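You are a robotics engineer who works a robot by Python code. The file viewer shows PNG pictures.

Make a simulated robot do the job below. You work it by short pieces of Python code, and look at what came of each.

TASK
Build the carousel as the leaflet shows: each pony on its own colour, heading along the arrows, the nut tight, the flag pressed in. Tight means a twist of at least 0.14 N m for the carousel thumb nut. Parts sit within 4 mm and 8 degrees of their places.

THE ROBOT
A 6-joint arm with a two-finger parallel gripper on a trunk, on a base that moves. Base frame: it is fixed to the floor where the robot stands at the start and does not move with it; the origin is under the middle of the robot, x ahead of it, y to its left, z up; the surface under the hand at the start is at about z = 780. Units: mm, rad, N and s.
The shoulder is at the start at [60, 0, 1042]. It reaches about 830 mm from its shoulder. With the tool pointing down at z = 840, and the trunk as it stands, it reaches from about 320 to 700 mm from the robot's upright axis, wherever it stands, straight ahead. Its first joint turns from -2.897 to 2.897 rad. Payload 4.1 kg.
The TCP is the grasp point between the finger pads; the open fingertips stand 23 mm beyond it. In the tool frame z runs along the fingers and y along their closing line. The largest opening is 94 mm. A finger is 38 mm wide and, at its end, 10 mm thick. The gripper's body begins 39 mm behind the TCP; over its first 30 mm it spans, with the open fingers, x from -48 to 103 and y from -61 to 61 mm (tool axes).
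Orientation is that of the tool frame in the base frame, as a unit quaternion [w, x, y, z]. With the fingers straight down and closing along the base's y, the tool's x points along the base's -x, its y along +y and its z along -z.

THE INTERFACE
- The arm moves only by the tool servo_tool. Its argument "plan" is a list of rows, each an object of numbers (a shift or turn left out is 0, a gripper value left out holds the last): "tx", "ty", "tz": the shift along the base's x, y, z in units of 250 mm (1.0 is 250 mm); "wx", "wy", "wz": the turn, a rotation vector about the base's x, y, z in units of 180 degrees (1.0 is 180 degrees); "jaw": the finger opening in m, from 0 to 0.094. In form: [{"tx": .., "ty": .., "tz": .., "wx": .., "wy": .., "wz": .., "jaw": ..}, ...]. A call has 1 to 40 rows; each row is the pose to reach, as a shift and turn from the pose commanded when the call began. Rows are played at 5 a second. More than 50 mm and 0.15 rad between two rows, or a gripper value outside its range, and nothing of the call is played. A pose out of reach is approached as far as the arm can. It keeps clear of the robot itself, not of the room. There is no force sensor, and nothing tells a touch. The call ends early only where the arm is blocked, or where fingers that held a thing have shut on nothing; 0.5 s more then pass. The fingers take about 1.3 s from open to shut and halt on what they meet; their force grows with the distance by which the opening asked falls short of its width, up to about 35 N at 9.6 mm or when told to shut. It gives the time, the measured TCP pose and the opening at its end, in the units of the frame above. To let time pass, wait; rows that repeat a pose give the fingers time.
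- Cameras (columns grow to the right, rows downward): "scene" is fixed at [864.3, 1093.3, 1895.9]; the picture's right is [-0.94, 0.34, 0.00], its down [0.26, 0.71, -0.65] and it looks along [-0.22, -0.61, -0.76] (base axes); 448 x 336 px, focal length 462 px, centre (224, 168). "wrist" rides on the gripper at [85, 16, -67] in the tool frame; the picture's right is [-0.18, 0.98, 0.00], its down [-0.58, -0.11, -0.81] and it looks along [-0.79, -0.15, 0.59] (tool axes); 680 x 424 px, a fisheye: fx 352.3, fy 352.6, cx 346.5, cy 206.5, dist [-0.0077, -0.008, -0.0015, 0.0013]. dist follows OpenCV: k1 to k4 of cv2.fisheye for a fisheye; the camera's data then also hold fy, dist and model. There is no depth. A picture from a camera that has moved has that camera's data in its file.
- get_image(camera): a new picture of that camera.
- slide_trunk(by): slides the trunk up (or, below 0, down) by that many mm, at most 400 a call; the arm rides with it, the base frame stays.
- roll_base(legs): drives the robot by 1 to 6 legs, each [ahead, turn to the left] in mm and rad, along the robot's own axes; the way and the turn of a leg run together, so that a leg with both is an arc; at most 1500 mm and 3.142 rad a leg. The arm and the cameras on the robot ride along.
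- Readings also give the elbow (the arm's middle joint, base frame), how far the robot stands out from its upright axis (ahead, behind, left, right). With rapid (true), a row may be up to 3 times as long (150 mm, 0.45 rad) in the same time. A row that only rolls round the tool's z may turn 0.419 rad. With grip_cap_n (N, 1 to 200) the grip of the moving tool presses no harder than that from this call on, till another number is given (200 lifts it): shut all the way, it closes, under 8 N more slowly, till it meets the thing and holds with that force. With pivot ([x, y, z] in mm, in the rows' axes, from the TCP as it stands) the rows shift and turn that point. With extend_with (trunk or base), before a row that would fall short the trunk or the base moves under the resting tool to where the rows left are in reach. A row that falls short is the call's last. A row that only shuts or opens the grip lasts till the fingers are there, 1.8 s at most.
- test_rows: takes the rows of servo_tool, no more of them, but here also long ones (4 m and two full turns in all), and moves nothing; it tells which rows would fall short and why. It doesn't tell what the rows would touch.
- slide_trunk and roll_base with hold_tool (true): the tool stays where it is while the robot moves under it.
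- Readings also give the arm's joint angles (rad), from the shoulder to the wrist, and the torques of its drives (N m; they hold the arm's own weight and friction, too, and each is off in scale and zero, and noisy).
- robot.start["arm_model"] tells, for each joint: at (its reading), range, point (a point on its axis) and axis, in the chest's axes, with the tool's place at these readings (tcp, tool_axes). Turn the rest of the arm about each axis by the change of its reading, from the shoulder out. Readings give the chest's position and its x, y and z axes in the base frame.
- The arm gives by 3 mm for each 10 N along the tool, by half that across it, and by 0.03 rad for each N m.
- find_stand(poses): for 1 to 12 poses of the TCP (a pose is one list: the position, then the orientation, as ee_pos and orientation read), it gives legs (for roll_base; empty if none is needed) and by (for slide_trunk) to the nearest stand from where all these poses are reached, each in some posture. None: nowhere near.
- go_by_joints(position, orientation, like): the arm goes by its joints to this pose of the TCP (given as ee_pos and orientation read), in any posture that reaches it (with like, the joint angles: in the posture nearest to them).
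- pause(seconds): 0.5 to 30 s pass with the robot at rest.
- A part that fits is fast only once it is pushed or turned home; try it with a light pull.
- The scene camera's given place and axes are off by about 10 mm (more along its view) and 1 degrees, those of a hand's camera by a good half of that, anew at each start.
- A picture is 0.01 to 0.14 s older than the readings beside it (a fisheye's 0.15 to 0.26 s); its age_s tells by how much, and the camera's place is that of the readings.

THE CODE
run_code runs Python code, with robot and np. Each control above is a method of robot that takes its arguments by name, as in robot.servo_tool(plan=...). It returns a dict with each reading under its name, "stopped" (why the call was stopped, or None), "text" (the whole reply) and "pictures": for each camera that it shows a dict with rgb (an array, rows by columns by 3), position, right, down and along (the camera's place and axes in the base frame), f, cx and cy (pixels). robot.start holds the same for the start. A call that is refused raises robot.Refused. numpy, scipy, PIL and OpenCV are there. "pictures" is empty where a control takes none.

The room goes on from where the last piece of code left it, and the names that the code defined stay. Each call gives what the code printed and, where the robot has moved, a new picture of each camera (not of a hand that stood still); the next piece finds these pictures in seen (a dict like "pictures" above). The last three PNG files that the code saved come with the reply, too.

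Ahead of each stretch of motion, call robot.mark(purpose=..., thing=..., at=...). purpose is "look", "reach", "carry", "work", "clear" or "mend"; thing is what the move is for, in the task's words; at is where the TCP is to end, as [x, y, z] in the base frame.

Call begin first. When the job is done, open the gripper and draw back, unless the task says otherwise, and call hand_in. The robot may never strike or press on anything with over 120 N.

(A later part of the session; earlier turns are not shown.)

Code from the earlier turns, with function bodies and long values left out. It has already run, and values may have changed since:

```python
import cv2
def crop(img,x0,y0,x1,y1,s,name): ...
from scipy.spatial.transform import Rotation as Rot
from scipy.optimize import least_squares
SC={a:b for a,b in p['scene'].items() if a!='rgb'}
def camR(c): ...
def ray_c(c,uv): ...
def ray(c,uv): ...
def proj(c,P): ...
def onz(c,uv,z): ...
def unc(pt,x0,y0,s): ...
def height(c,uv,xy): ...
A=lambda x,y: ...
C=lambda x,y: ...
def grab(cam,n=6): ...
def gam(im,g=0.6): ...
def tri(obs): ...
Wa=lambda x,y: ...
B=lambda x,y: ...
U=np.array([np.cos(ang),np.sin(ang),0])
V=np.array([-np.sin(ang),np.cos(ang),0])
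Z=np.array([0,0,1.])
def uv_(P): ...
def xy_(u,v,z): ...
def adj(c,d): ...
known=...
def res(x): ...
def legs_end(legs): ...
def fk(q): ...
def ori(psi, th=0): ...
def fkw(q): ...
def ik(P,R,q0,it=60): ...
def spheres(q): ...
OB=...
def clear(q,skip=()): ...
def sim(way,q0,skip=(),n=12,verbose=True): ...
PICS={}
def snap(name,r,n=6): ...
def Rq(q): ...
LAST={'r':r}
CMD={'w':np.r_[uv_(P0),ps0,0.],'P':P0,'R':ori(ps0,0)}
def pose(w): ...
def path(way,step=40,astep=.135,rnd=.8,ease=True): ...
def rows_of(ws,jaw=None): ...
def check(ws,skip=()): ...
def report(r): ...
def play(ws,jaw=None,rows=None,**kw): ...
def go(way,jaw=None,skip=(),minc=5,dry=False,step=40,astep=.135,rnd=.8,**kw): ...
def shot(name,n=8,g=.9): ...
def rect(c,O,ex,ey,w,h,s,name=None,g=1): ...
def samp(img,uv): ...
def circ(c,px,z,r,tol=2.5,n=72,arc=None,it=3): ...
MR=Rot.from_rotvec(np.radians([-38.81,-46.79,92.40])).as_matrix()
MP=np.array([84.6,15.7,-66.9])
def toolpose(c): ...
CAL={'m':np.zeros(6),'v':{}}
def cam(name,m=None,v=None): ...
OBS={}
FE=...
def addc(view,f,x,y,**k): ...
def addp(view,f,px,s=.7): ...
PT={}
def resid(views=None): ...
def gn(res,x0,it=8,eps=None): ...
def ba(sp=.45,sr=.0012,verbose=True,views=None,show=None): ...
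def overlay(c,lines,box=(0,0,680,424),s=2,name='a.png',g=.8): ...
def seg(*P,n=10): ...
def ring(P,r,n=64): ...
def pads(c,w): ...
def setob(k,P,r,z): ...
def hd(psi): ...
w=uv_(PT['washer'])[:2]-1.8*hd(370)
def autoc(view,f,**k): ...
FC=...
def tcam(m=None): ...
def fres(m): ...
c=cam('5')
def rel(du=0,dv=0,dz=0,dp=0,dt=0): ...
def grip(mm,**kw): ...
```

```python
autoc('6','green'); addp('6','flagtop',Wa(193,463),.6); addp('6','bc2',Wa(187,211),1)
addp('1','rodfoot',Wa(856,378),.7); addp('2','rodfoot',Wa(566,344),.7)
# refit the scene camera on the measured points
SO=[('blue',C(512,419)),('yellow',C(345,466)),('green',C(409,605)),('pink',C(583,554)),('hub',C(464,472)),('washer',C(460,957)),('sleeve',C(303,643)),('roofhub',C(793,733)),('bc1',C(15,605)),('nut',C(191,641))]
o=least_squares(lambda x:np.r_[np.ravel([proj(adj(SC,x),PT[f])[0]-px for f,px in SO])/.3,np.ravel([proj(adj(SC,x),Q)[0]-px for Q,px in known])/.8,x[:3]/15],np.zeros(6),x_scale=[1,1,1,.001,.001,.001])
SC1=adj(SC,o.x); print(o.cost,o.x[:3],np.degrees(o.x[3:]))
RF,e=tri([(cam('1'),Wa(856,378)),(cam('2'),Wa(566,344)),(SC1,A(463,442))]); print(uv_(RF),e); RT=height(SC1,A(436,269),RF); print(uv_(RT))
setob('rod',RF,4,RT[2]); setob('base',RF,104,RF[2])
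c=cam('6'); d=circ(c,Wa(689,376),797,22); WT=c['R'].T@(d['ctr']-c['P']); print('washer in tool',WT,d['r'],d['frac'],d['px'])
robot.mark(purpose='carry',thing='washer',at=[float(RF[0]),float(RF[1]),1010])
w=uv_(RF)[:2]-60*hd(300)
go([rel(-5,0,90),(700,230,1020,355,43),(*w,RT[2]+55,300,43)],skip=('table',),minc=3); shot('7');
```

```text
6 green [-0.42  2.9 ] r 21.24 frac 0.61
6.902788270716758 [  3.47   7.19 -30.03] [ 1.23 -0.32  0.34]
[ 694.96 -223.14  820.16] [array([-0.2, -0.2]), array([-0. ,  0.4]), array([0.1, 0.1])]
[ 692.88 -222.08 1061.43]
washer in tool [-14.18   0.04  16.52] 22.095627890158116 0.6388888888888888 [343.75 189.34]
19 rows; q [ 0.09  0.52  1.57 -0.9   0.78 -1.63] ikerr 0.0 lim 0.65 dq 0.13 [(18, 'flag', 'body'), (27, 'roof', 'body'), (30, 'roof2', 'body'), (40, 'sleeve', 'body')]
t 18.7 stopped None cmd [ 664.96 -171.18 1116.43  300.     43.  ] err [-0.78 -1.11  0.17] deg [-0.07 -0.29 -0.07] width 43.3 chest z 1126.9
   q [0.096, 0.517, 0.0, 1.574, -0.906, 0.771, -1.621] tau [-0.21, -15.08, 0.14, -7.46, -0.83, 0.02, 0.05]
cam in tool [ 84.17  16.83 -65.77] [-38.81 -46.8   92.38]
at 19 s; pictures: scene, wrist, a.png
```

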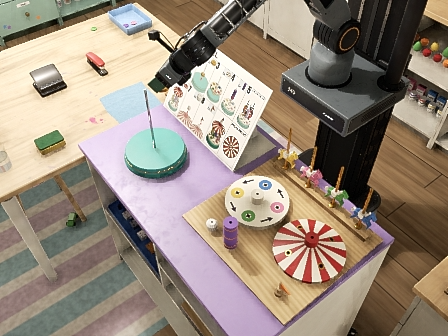

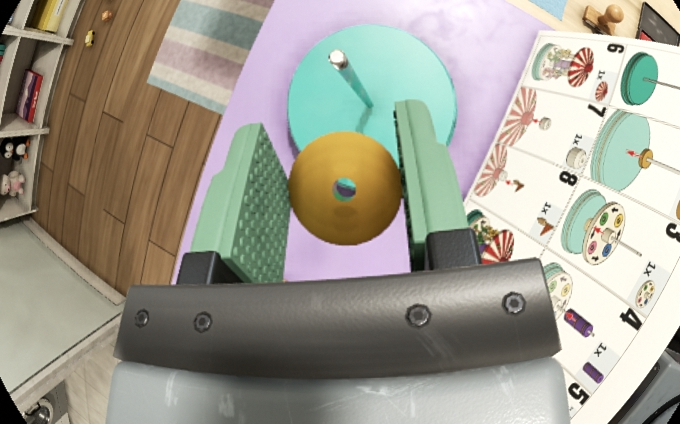

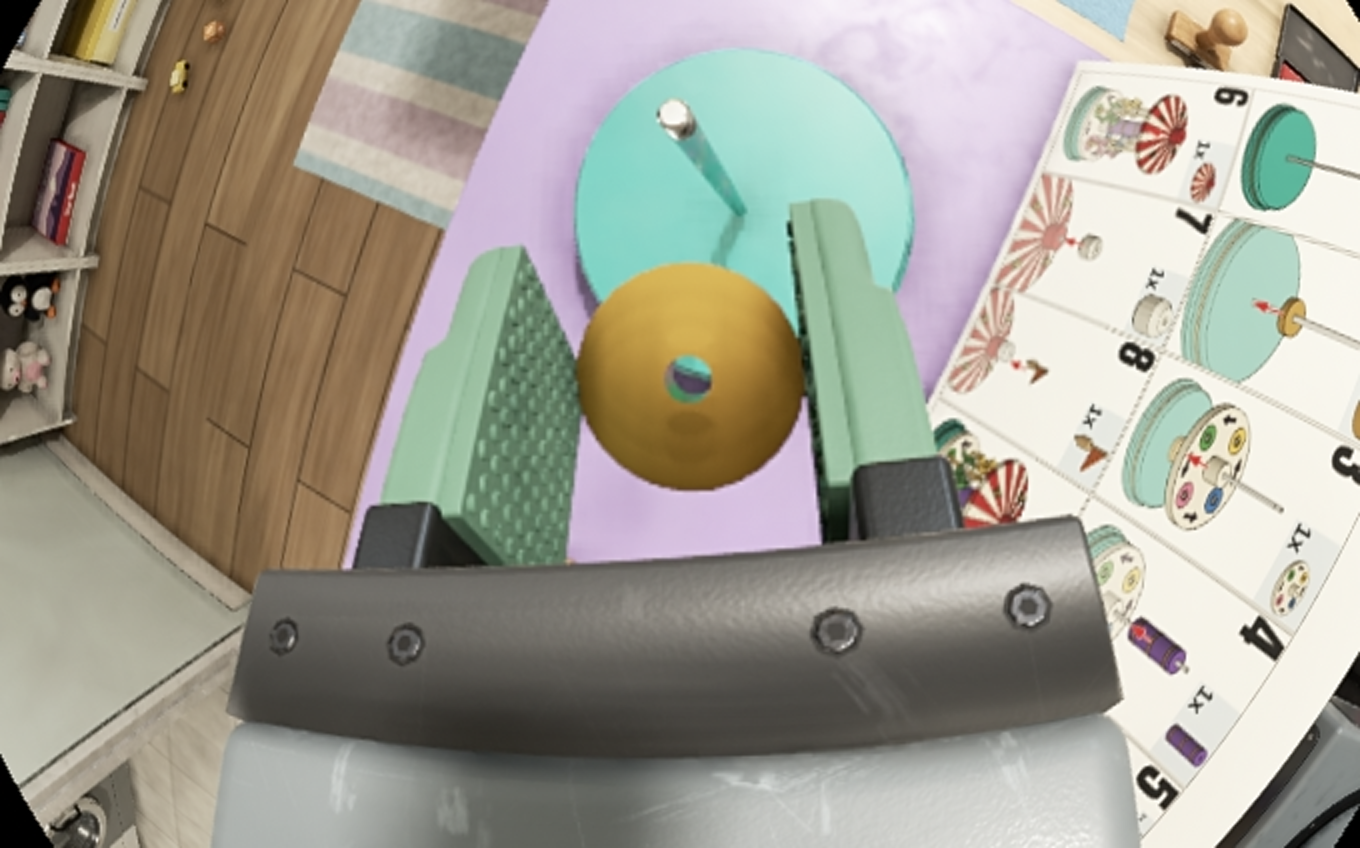

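```python
c=cam('7'); crop(c['img'],315,35,395,125,12,'a.png')
FE['basetop']=(820,97)
d7=addc('7','basetop',741,211,tol=4); d2=addc('2','basetop',566,344,tol=4); d1=addc('1','basetop',856,378,tol=4,arc=(-100,60))
for d in (d7,d2,d1): print(uv_(d['ctr']),d['r'])
overlay(c,[(ring(d7['ctr'],d7['r']),(255,0,0))],(270,10,480,200),6,'b.png')
overlay(cam('2'),[(ring(d2['ctr'],d2['r']),(255,0,0))],(210,90,370,290),6,'c.png')
print(uv_(height(c,Wa(674,114),d7['ctr'])))
```

```text
7 basetop [-1.38 -1.23] r 97.35 frac 0.44
2 basetop [-0.17 -0.99] r 96.44 frac 0.82
1 basetop [-0.45 -0.65] r 96.03 frac 0.79
[ 696.23 -225.72  820.  ] 97.35354182955106
[ 691.89 -222.34  820.  ] 96.4382402536772
[ 693.73 -223.09  820.  ] 96.02717332378222
[ 695.92 -226.18 1053.39]
at 19 s; pictures: a.png, b.png, c.png
```

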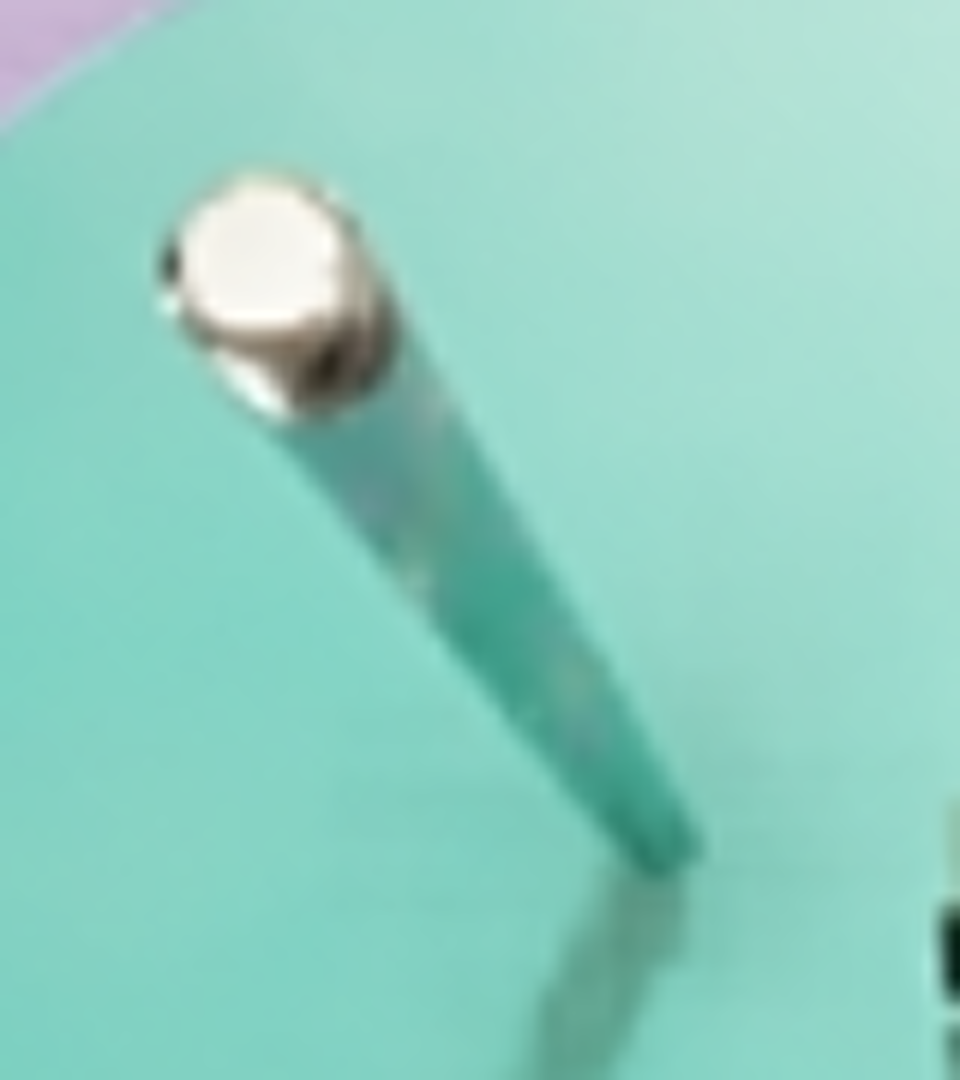

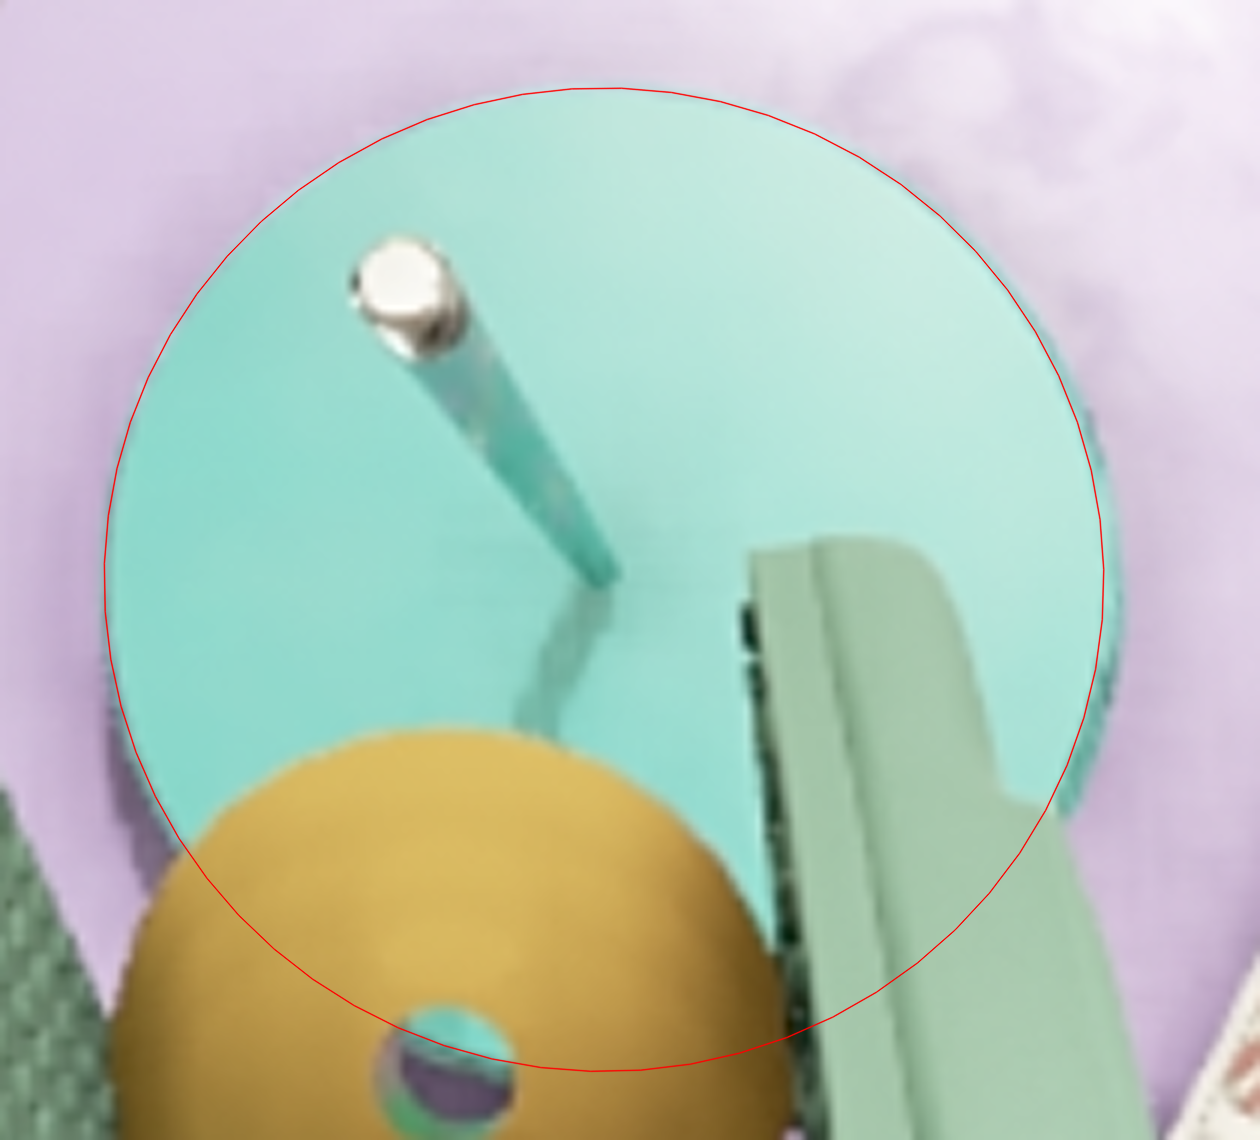

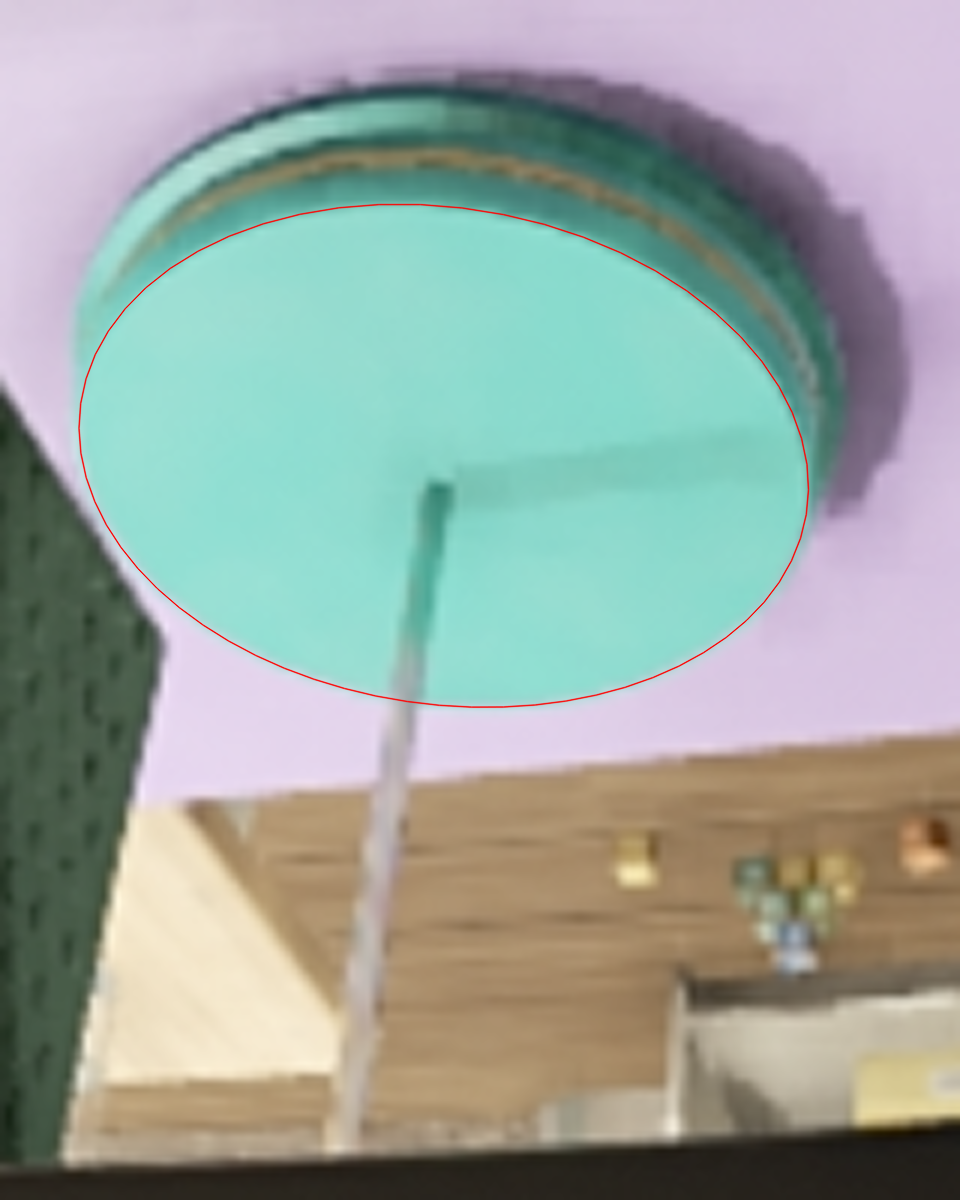

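```python
OBS.pop(('1','rodfoot')); OBS.pop(('2','rodfoot')); addp('7','basetop',unc((662,838),315,35,12),.4); OBS[('1','basetop')]=(OBS[('1','basetop')][0],.5)
FE['rodtop']=(1055,3.2); d=addc('7','rodtop',674,112,tol=1)
ba(show=['basetop','washer','hub','flagtop'])
c=cam('7'); RT=height(c,d['px'],PT['basetop']); print('rod top',uv_(RT),uv_(height(SC1,A(436,270),PT['basetop'])))
def held(c,Pt,r,tol=1.5,**k):
    P=c['P']+c['R']@Pt; d=circ(c,proj(c,P)[0],P[2],r,tol,**k); print('held',c['R'].T@(d['ctr']-c['P']),'r %.2f frac %.2f'%(d['r'],d['frac']),d['px']); return d
dw=held(c,WT,22); dh=held(c,WT,4.6,.8)
print('offset',uv_(RT-dw['ctr']))
overlay(c,[(ring(dw['ctr'],dw['r']),(255,0,0)),(ring(dw['ctr'],4.6),(255,0,0)),(ring(dw['ctr']-10*Z,4.6),(0,0,255))],(280,125,410,255),8,'a.png');
```

```text
7 rodtop [-0.54  0.32] r 3.23 frac 0.94
chi2 50.2 dof 69 mount [ 3.02  4.97 -1.49] [ 0.13 -0.08 -0.26] sd [0.65 0.49 0.68] [0.1  0.07 0.07]
2 [-0.38  0.47  0.41] [0.06 0.02 0.12] maxres 0.51
3 [ 0.12  0.06 -0.09] [-0.01  0.   -0.04] maxres 0.86
4 [ 0.17 -1.06  0.54] [-0.1  -0.03 -0.01] maxres 0.28
5 [-0.98  0.54 -0.15] [ 0.03  0.02 -0.03] maxres 0.47
6 [ 0.51 -0.17 -0.47] [ 0.06 -0.02  0.07] maxres 0.22
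7 [ 0.11  0.39 -0.01] [0.05 0.   0.01] maxres 0.29
hub [571.35 149.27 834.03] [0.38 0.44 1.06]
washer [739.47 334.   797.75] [0.47 0.52 1.33]
flagtop [727.68 410.01 847.11] [1.23 1.57 2.06]
basetop [ 695.51 -224.37  817.91] [1.09 0.54 1.98]
rod top [ 695.04 -225.08 1058.66] [ 692.64 -222.92 1059.57]
held [-14.31   0.11  16.4 ] r 22.13 frac 0.85 [343.61 189.28]
held [-14.32   0.1   16.39] r 4.55 frac 0.94 [343.58 189.31]
offset [ 30.74 -52.02 -35.62]
at 19 s; pictures: a.png
```

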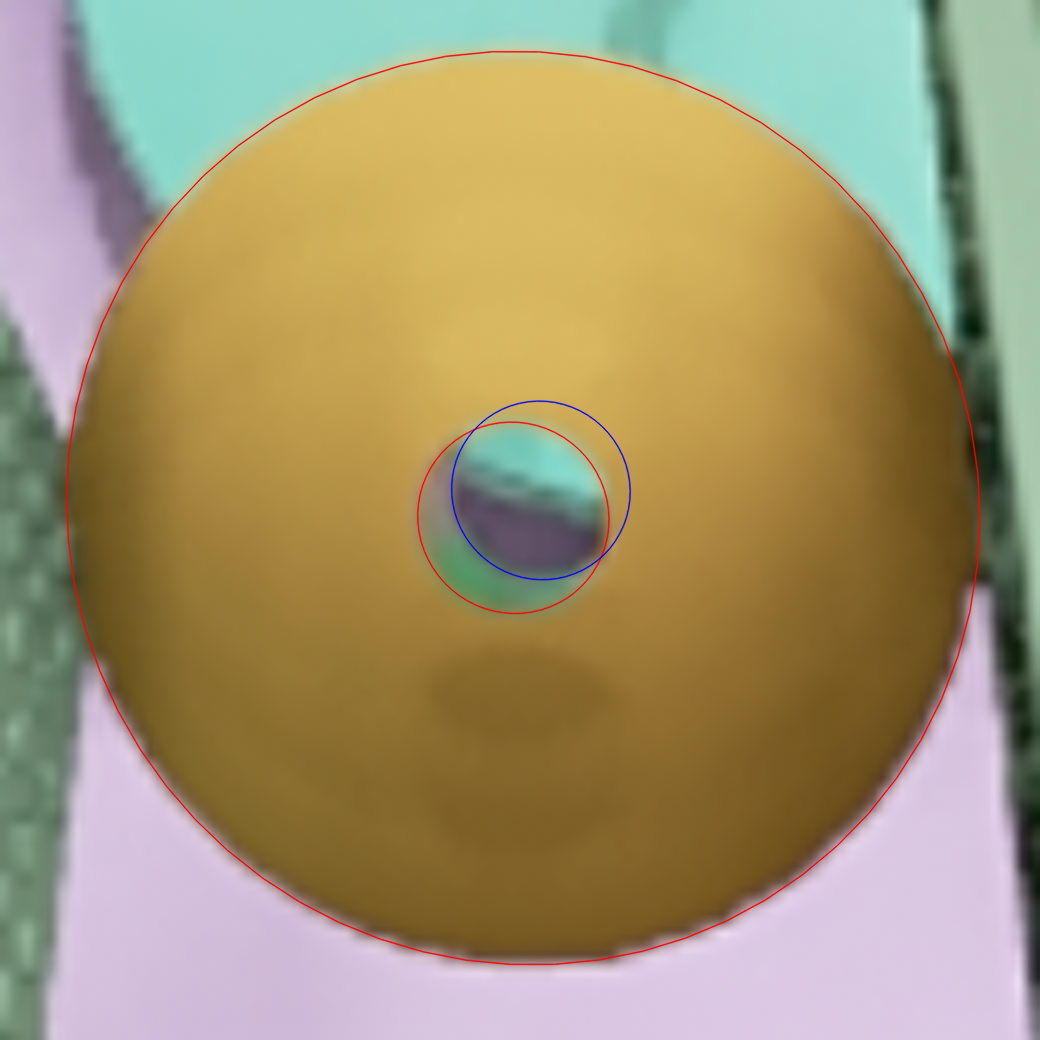

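```python
WT=c['R'].T@(dw['ctr']-c['P']); setob('rod',RT,4,RT[2])
go([rel(30.7,-52,-18)]); shot('8'); c=cam('8'); dw=held(c,WT,22)
overlay(c,[(ring(dw['ctr'],4.6),(255,0,0)),(ring(dw['ctr']-10*Z,4.6),(0,0,255)),(ring([*dw['ctr'][:2],RT[2]],3.2),(0,200,0))],(324,169,364,209),20,'b.png',1);
```

```text
4 rows; q [ 0.18  0.66  1.39 -0.86  0.74 -1.74] ikerr 0.0 lim 1.03 dq 0.06 [(69, 'rod', 'body'), (209, 'leaf', 'upper'), (274, 'base', 'body'), (290, 'py', 'upper')]
t 19.9 stopped None cmd [ 695.66 -223.18 1098.43  300.     43.  ] err [-0.18 -0.93  0.27] deg [-0.08 -0.14 -0.12] width 43.3 chest z 1126.9
   q [0.185, 0.661, 0.0, 1.391, -0.862, 0.737, -1.74] tau [0.54, -17.0, 0.15, -7.82, -0.83, -0.23, 0.03]
cam in tool [ 84.5   16.   -66.25] [-38.97 -46.81  92.22]
held [-14.32   0.13  16.38] r 22.13 frac 0.86 [343.65 189.33]
at 20 s; pictures: scene, wrist, a.png, b.png
```

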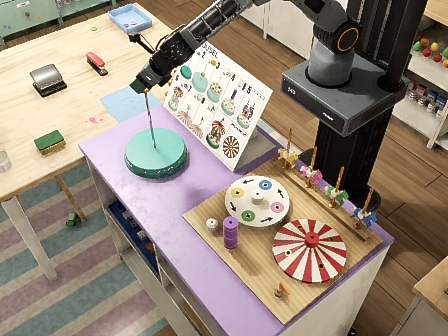

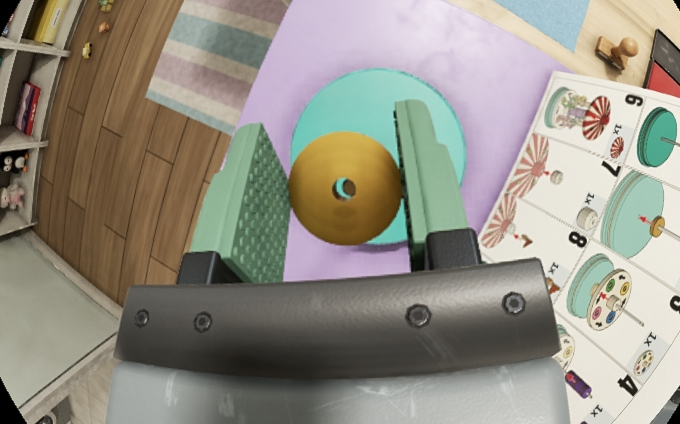

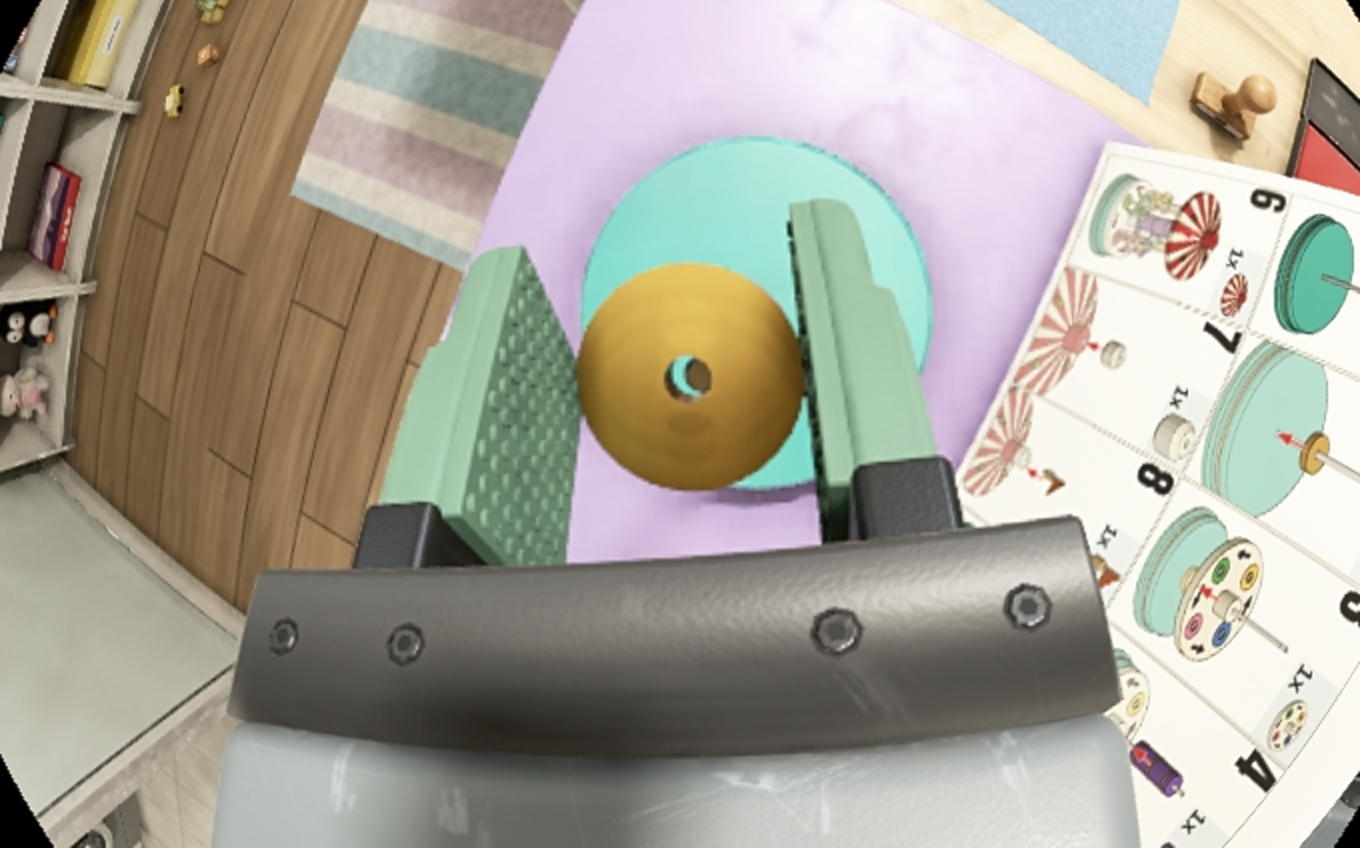

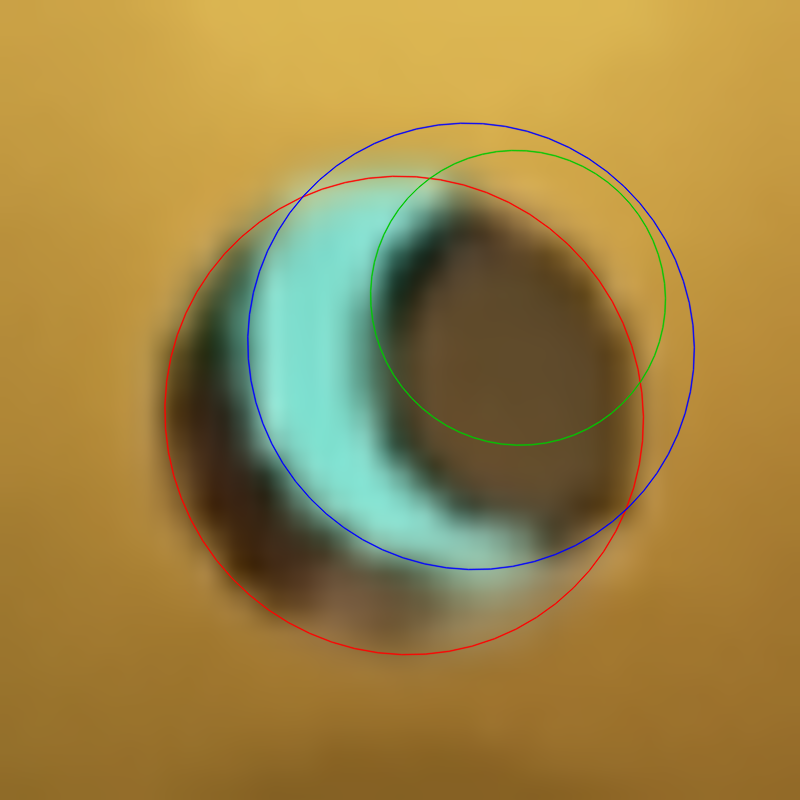

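```python
LM={}
def gmask(c,w=None,extra=()):
    w=c['r']['width'] if w is None else w
    m=np.full((424,680),255,np.uint8); t=tcam()
    cv2.fillPoly(m,[np.array([[125,281],[543,254],[566,350],[570,424],[104,424],[110,355]])],0)
    for s in (1,-1):
        pts=[[x,s*(w/2+y),z] for x in (-20,0,21) for y,z in [(-1,24),(11,24),(16,5),(20,-22),(20,-45),(-1,-45),(-1,-10)]]
        cv2.fillConvexPoly(m,cv2.convexHull(proj(t,pts).astype(np.int32)),0)
    for L in extra: cv2.fillConvexPoly(m,cv2.convexHull(proj(c,L).astype(np.int32)),0)
    yy,xx=np.mgrid[:424,:680]; m[np.hypot(xx-346.5,yy-206.5)>362]=0; m[:2]=0; m[-2:]=0; m[:,:2]=0; m[:,-2:]=0
    return m
def patch(c,P,ex,ey,h,st,mask=None):
    g=np.arange(-h,h+1)*st; xs,ys=np.meshgrid(g,g); uv=proj(c,P+xs.reshape(-1,1)*ex+ys.reshape(-1,1)*ey).astype(np.float32).reshape(xs.shape+(2,))
    if mask is not None and cv2.remap(mask,uv[...,0],uv[...,1],cv2.INTER_NEAREST).min()==0: return None
    return cv2.GaussianBlur(cv2.remap(c['img'].mean(2),uv[...,0],uv[...,1],cv2.INTER_CUBIC),(0,0),1.2)
def newlm(view,tag,O,ex,ey,w,h,st,nmax,extra=()):
    c=cam(view); m=gmask(c,extra=extra); im=rect(c,O,ex,ey,w,h,1/st).mean(2)
    cs=cv2.goodFeaturesToTrack(cv2.GaussianBlur(im,(0,0),2),300,.02,36,blockSize=15)[:,0]; k=0
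    for x,y in cs:
        P=O+x*st*ex+y*st*ey; T=patch(c,P,ex,ey,20,st,m)
        if T is None: continue
        n='%s%d'%(tag,k); LM[n]=(T,ex,ey,st); PT[n]=P; OBS[(view,n)]=(proj(c,P)[0],.25); k+=1
        if k>=nmax: break
    print(tag,k)
def track(view,extra=(),thr=.9,tags=None):
    c=cam(view); m=gmask(c,extra=extra); got=[]
    for n,(T,ex,ey,st) in LM.items():
        if (view,n) in OBS or (tags and not n.startswith(tags)): continue
        P=PT[n]; d=P-c['position']
        if abs(d@np.cross(ex,ey))/np.linalg.norm(d)<.35 or patch(c,P,ex,ey,21,st,m) is None: continue
        S=cv2.matchTemplate(patch(c,P,ex,ey,32,st),T,cv2.TM_CCOEFF_NORMED); j,i=np.unravel_index(S.argmax(),S.shape)
        if S.max()<thr or min(i,j)==0 or max(i,j)==24: continue
        f=lambda a,b,c_:.5*(a-c_)/(a-2*b+c_)
        dx=i-12+f(*S[j,i-1:i+2]); dy=j-12+f(*S[j-1:j+2,i]); OBS[(view,n)]=(proj(c,P+dx*st*ex+dy*st*ey)[0],.3); got.append(n)
    print(view,'tracked',len(got),got)
dn=xy_(538-391,0,782-1042); dn/=np.linalg.norm(dn)
newlm('7','L',xy_(391,-420,1042),V,dn,420,295,.6,16)
newlm('3','M',xy_(391,-250,1042),V,dn,245,295,.6,10)
newlm('7','F',xy_(1000,-1200,0),U,V,900,1500,3.,8)
for v in '378': track(v)
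addp('8','rodtop',unc((550,358),324,169,20),.4)
ba(show=['basetop','rodtop','washer','hub','L0','L1','L2','M0','M1','F0','F1'])
c=cam('8'); dw=held(c,WT,22); print('offset',uv_(PT['rodtop']-dw['ctr']))
```

```text
L 16
M 10
F 8
3 tracked 6 ['L1', 'L2', 'L6', 'L10', 'L12', 'L14']
7 tracked 4 ['M0', 'M1', 'M3', 'M9']
8 tracked 21 ['L0', 'L1', 'L2', 'L3', 'L5', 'L7', 'L8', 'L11', 'L12', 'L13', 'L14', 'L15', 'M0', 'M1', 'M9', 'F0', 'F1', 'F3', 'F4', 'F6', 'F7']
chi2 71.8 dof 108 mount [ 3.21  5.04 -1.59] [ 0.1  -0.09 -0.27] sd [0.58 0.48 0.65] [0.08 0.07 0.06]
3 [ 0.15  0.03 -0.27] [-0.   -0.01 -0.03] maxres 0.87
4 [ 0.21 -1.06  0.51] [-0.09 -0.03 -0.01] maxres 0.28
5 [-0.97  0.55 -0.19] [ 0.04  0.02 -0.03] maxres 0.47
6 [ 0.5  -0.15 -0.5 ] [ 0.06 -0.02  0.07] maxres 0.23
7 [0.16 0.09 0.4 ] [0.01 0.17 0.15] maxres 0.36
8 [-0.12  0.34 -0.22] [ 0.03 -0.11 -0.12] maxres 0.18
hub [571.42 149.29 834.11] [0.37 0.43 1.02]
washer [739.48 333.96 798.  ] [0.46 0.51 1.23]
basetop [ 694.74 -224.21  818.92] [0.8  0.49 1.51]
rodtop [ 694.04 -224.59 1063.33] [0.53 0.48 1.48]
L0 [ 468.11 -318.44  901.01] [1.21 1.36 2.58]
L1 [ 414.72 -160.26 1005.39] [0.76 0.57 1.27]
L2 [ 479.19 -239.9   888.76] [0.62 0.7  1.6 ]
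M0 [ 416.29 -155.79 1002.57] [0.73 0.57 1.27]
M1 [ 479.09 -239.98  889.  ] [0.6  0.7  1.57]
F0 [1667.35  -81.35   36.96] [36.42 18.95 48.07]
F1 [1422.5   -33.48   43.85] [23.16 15.28 41.89]
held [-14.34   0.14  16.37] r 22.16 frac 0.83 [343.64 189.32]
offset [ -1.48   0.06 -13.14]
at 20 s; pictures: none, as the robot has not moved
```

```python
setob('rod',PT['rodtop'],4,1063)
play([rel(-1.45,.06,0),rel(-1.45,.06,-1),rel(-1.45,.06,-4),rel(-1.45,.06,-8),rel(-1.45,.06,-13)])
shot('9'); c=cam('9'); dw=held(c,WT,22)
overlay(c,[(ring(dw['ctr'],4.6),(255,0,0))],(324,169,364,209),20,'b.png',1);
```

```text
t 21.2 stopped None cmd [ 694.21 -223.12 1085.43  300.     43.  ] err [-0.88  0.72  0.57] deg [-0.03 -0.18  0.02] width 43.3 chest z 1126.9
   q [0.183, 0.67, 0.0, 1.412, -0.888, 0.716, -1.703] tau [0.13, -16.59, 0.27, -8.18, -0.73, -0.05, -0.02]
cam in tool [ 85.72  15.98 -66.65] [-38.94 -46.7   92.38]
held [-14.34   0.13  16.36] r 22.17 frac 0.88 [343.61 189.34]
at 21 s; pictures: scene, wrist, a.png, b.png
```

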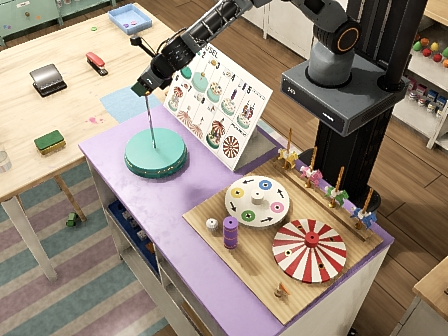

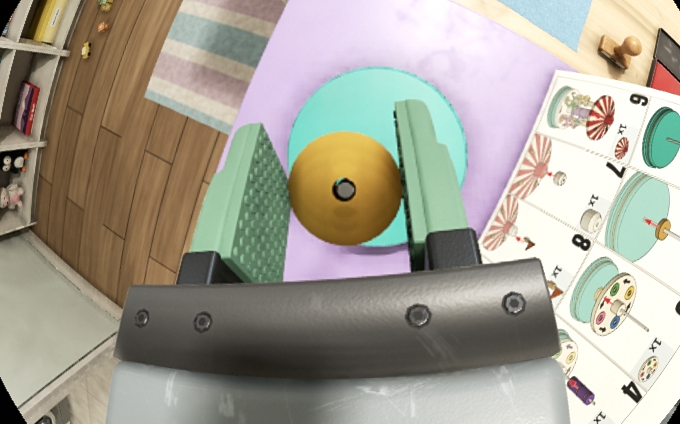

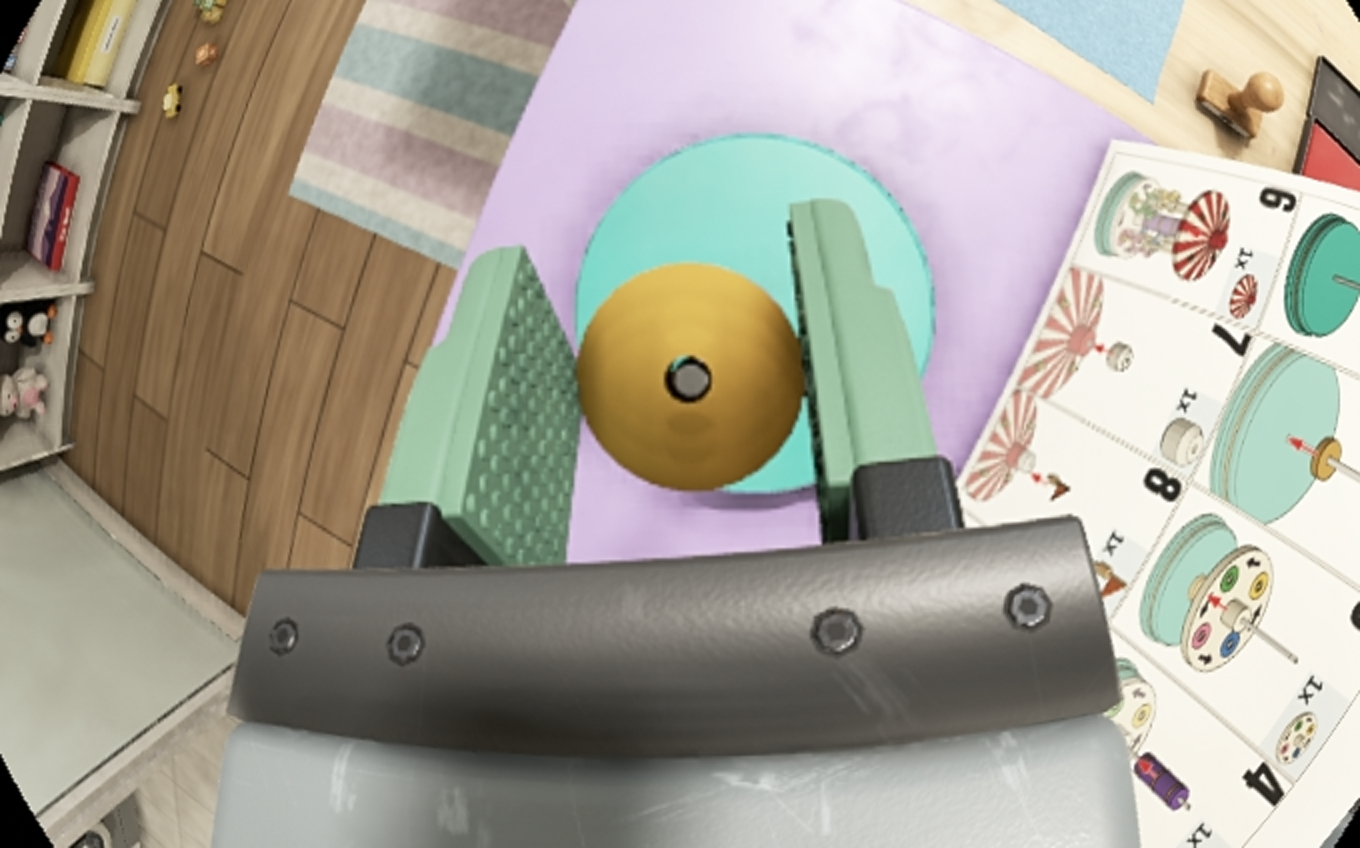

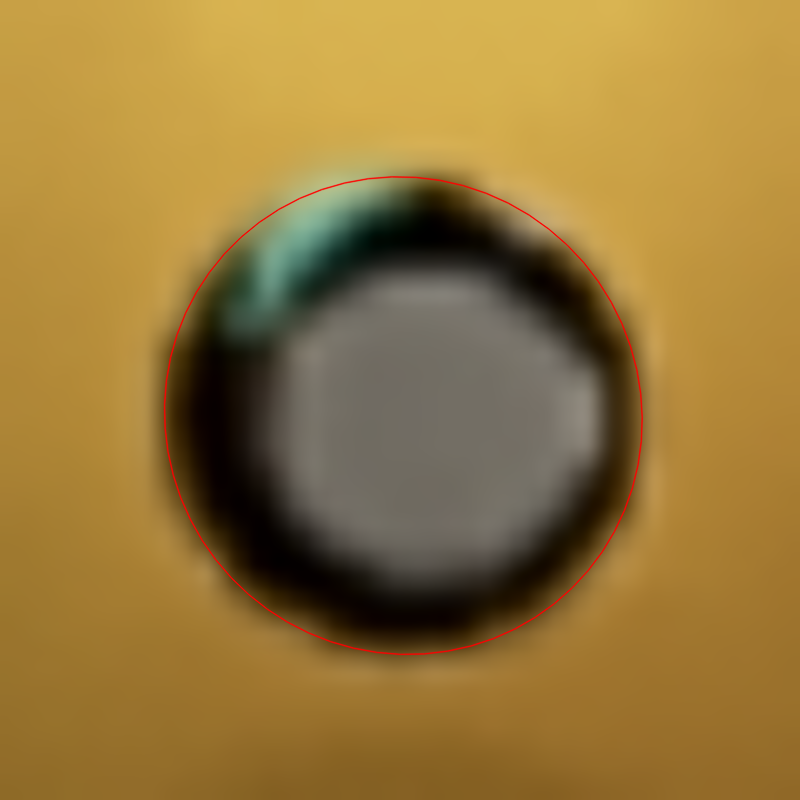

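```python
track('9'); FE['rodtop']=(1063,3.15); addc('9','rodtop',690,380,tol=.8)
def at(Pt,X,psi,th): return np.r_[uv_(X-ori(psi,th)@Pt),psi,th]
def cmdpt(Pt): return CMD['P']+CMD['R']@Pt
WM=WT+ori(300,43).T@(-5*Z); X0=cmdpt(WM); print(WM,uv_(X0))
ws=[at(WM,X0-dz*Z,300,th) for dz,th in [(6,43.5),(16,44.5),(26,46),(32,48.5),(34,52),(34.5,56),(35,60),(35,63),(35,64),(36,63),(40,62),(46,62)]]
check(ws,('rod',)); play(ws,grip_cap_n=4)
shot('10'); c=cam('10'); WT2=WM+ori(300,62).T@(5*Z); dw=held(c,WT2,22,3)
```

```text
9 tracked 20 ['L0', 'L1', 'L2', 'L3', 'L5', 'L7', 'L8', 'L11', 'L12', 'L13', 'L14', 'M0', 'M1', 'M9', 'F0', 'F1', 'F3', 'F4', 'F6', 'F7']
9 rodtop [0.15 0.02] r 3.04 frac 0.90
[-17.72   0.11  20.05] [ 694.47 -223.8  1058.68]
12 rows; q [ 0.12  0.75  1.59 -1.63  0.77 -0.94] ikerr 0.0 lim 0.96 dq 0.14 [(171, 'leaf', 'fore'), (194, 'base', 'body'), (227, 'table', 'body'), (251, 'py', 'wrist')]
t 23.9 stopped None cmd [ 689.88 -215.61 1037.74  300.     62.  ] err [-0.07 -0.55  0.26] deg [-0.3  -0.28 -0.09] width 43.4 chest z 1126.9
   q [0.119, 0.75, 0.0, 1.595, -1.639, 0.775, -0.934] tau [0.31, -17.11, 0.12, -6.99, -0.83, 0.74, -0.03]
cam in tool [ 84.34  15.75 -66.45] [-38.93 -47.06  92.21]
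held [-13.53   0.27  17.28] r 22.17 frac 0.79 [343.6  186.09]
at 24 s; pictures: scene, wrist, a.png
```

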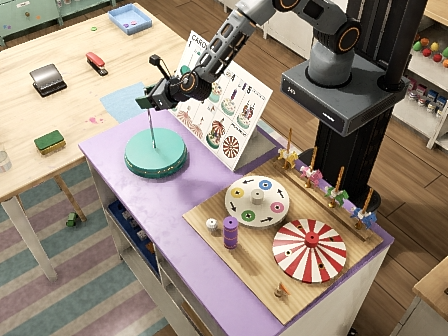

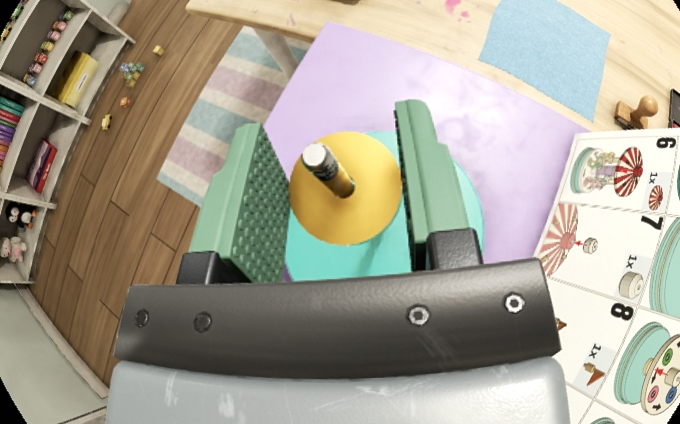

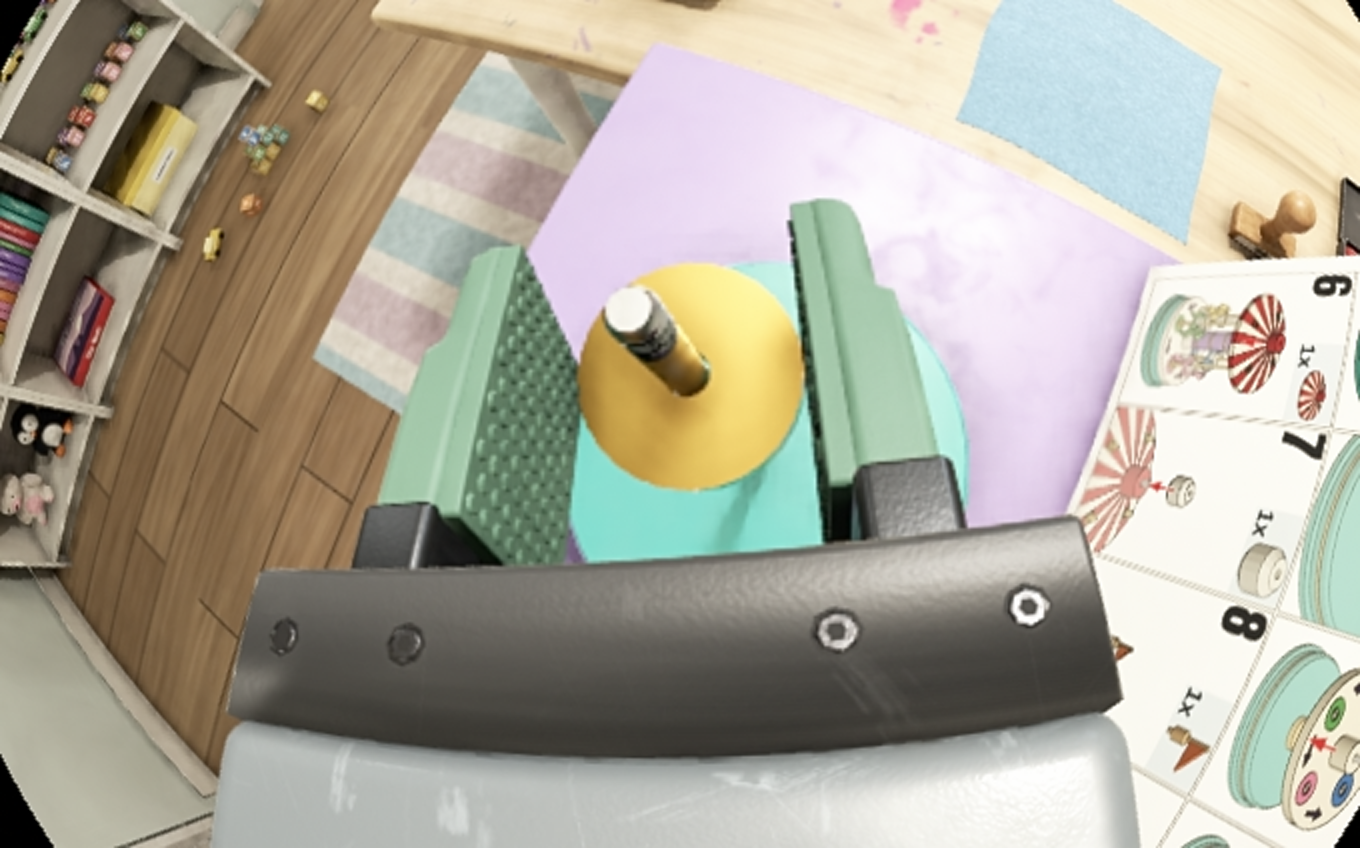

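```python
track('10'); print(proj(cam('10'),PT['rodtop'])); addc('10','rodtop',628,309,tol=.6)
for v in ('8','9'):
    d=circ(cam(v),proj(cam(v),PT['basetop'])[0],819,97,2); print(uv_(d['ctr']),d['r'],d['frac'])
ba(sr=.002,sp=.5,show=['basetop','rodtop','hub'])
c=cam('10'); dw=held(c,WT2,22,3); print(uv_(dw['ctr']),uv_(c['position']))
s=dict(SC1); s['img']=PICS['s_10']['img']
overlay(s,[([c['position']],(255,0,0)),([PT['rodtop']],(0,0,255))],(130,55,230,135),12,'a.png',.6);
```

```text
10 tracked 12 ['L0', 'L2', 'L3', 'L5', 'L7', 'L10', 'L11', 'L13', 'M1', 'F0', 'F4', 'F6']
[[313.81 149.53]]
10 rodtop [-0.15  0.02] r 3.01 frac 0.74
[ 695.93 -223.78  819.  ] 97.971483039705 0.5833333333333334
[ 694.67 -223.71  819.  ] 97.47052972296964 0.4166666666666667
chi2 84.5 dof 176 mount [ 3.02  4.91 -0.81] [ 0.1  -0.08 -0.29] sd [0.57 0.48 0.62] [0.09 0.08 0.08]
5 [-1.01  0.54 -0.19] [ 0.07  0.04 -0.04] maxres 0.48
6 [ 0.43 -0.02 -0.4 ] [ 0.12 -0.04  0.09] maxres 0.31
7 [ 0.24  0.3  -0.39] [0.1  0.34 0.25] maxres 0.23
8 [-0.27  0.98 -1.25] [ 0.01 -0.03 -0.02] maxres 0.31
9 [ 0.43 -0.77  1.21] [ 0.03 -0.06 -0.05] maxres 0.22
10 [-0.23 -0.26  1.07] [-0.05 -0.02 -0.04] maxres 0.18
hub [571.72 149.5  833.2 ] [0.4  0.48 1.02]
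basetop [ 694.39 -223.65  818.69] [0.82 0.51 1.58]
rodtop [ 694.09 -224.3  1062.84] [0.49 0.44 1.13]
held [-13.29   0.24  17.73] r 22.09 frac 0.78 [343.62 186.07]
[ 694.16 -224.79 1018.82] [ 661.99 -210.1  1147.85]
at 24 s; pictures: a.png
```

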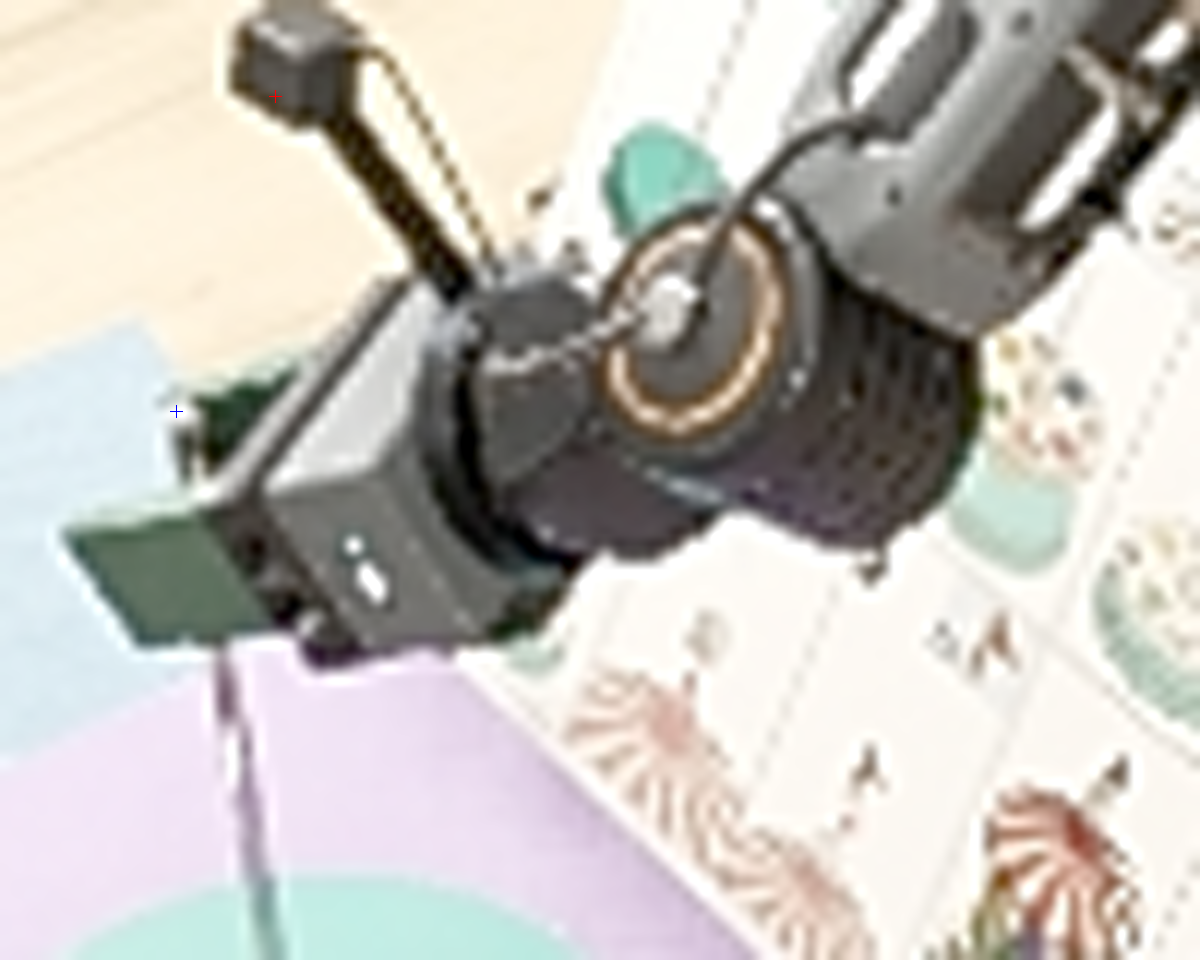

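```python
setob('base',PT['basetop'],104,819); LEAF=[np.array([541,780.]),np.array([394,1042.]),-420,4]
robot.mark(purpose='carry',thing='washer',at=[float(a) for a in xy_(*rel(0,0,-186)[:3])])
go([rel(.1,.6,-185)],skip=('rod',),step=28); shot('11'); c=cam('11'); dw=held(c,WT2,22,3)
track('11')
for v in '3 4 5 6 7 8 9 10 11'.split(): print(v,uv_(cam(v)['P'])-PICS[v]['cmd'][:3],uv_(PICS[v]['tp'][0])-PICS[v]['cmd'][:3],uv_(fkw(PICS[v]['r']['joint angles'])[0])-PICS[v]['cmd'][:3])
```

```text
9 rows; q [ 0.12  1.19  1.41 -1.89  0.82 -0.58] ikerr 0.0 lim 0.86 dq 0.07 [(10, 'base', 'body'), (42, 'table', 'body'), (78, 'leaf', 'wrist'), (143, 'plat', 'wrist')]
t 26.1 stopped None cmd [ 689.98 -215.01  852.74  300.     62.  ] err [-0.67 -1.08 -0.34] deg [-0.3  -0.28 -0.09] width 43.4 chest z 1126.9
   q [0.119, 1.197, 0.0, 1.414, -1.892, 0.827, -0.572] tau [0.3, -18.18, 0.1, -5.8, -0.62, 0.96, 0.01]
cam in tool [ 84.04  16.14 -66.81] [-38.93 -46.86  92.28]
held [-13.18   0.19  17.94] r 22.14 frac 0.78 [343.44 185.48]
11 tracked 0 []
3 [-0.49  0.22  0.98] [-0.68  0.27  1.51] [-0.44  1.27  0.9 ]
4 [-1.36 -2.27  0.7 ] [-1.49 -1.44  0.36] [ 0.11 -1.51  0.13]
5 [-0.78  0.4   1.81] [ 0.23 -0.14  2.  ] [0.16 0.14 0.58]
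6 [-0.64  0.22  0.35] [-1.07  0.25  0.75] [-0.39  0.76  0.65]
7 [-0.91 -1.29 -0.77] [-1.15 -1.59 -0.39] [-0.56 -0.63 -1.37]
8 [-0.57 -0.15 -1.25] [-0.31 -1.14  0.  ] [ 0.09 -0.18 -0.63]
9 [-0.38 -0.56  2.07] [-0.81  0.21  0.86] [0.44 1.42 1.01]
10 [-0.29 -0.82  1.09] [-0.07 -0.56  0.02] [0.06 0.3  0.73]
11 [-0.96 -1.07 -0.62] [-0.96 -1.07 -0.62] [-0.16 -0.3  -0.48]
at 26 s; pictures: scene, wrist, a.png
```

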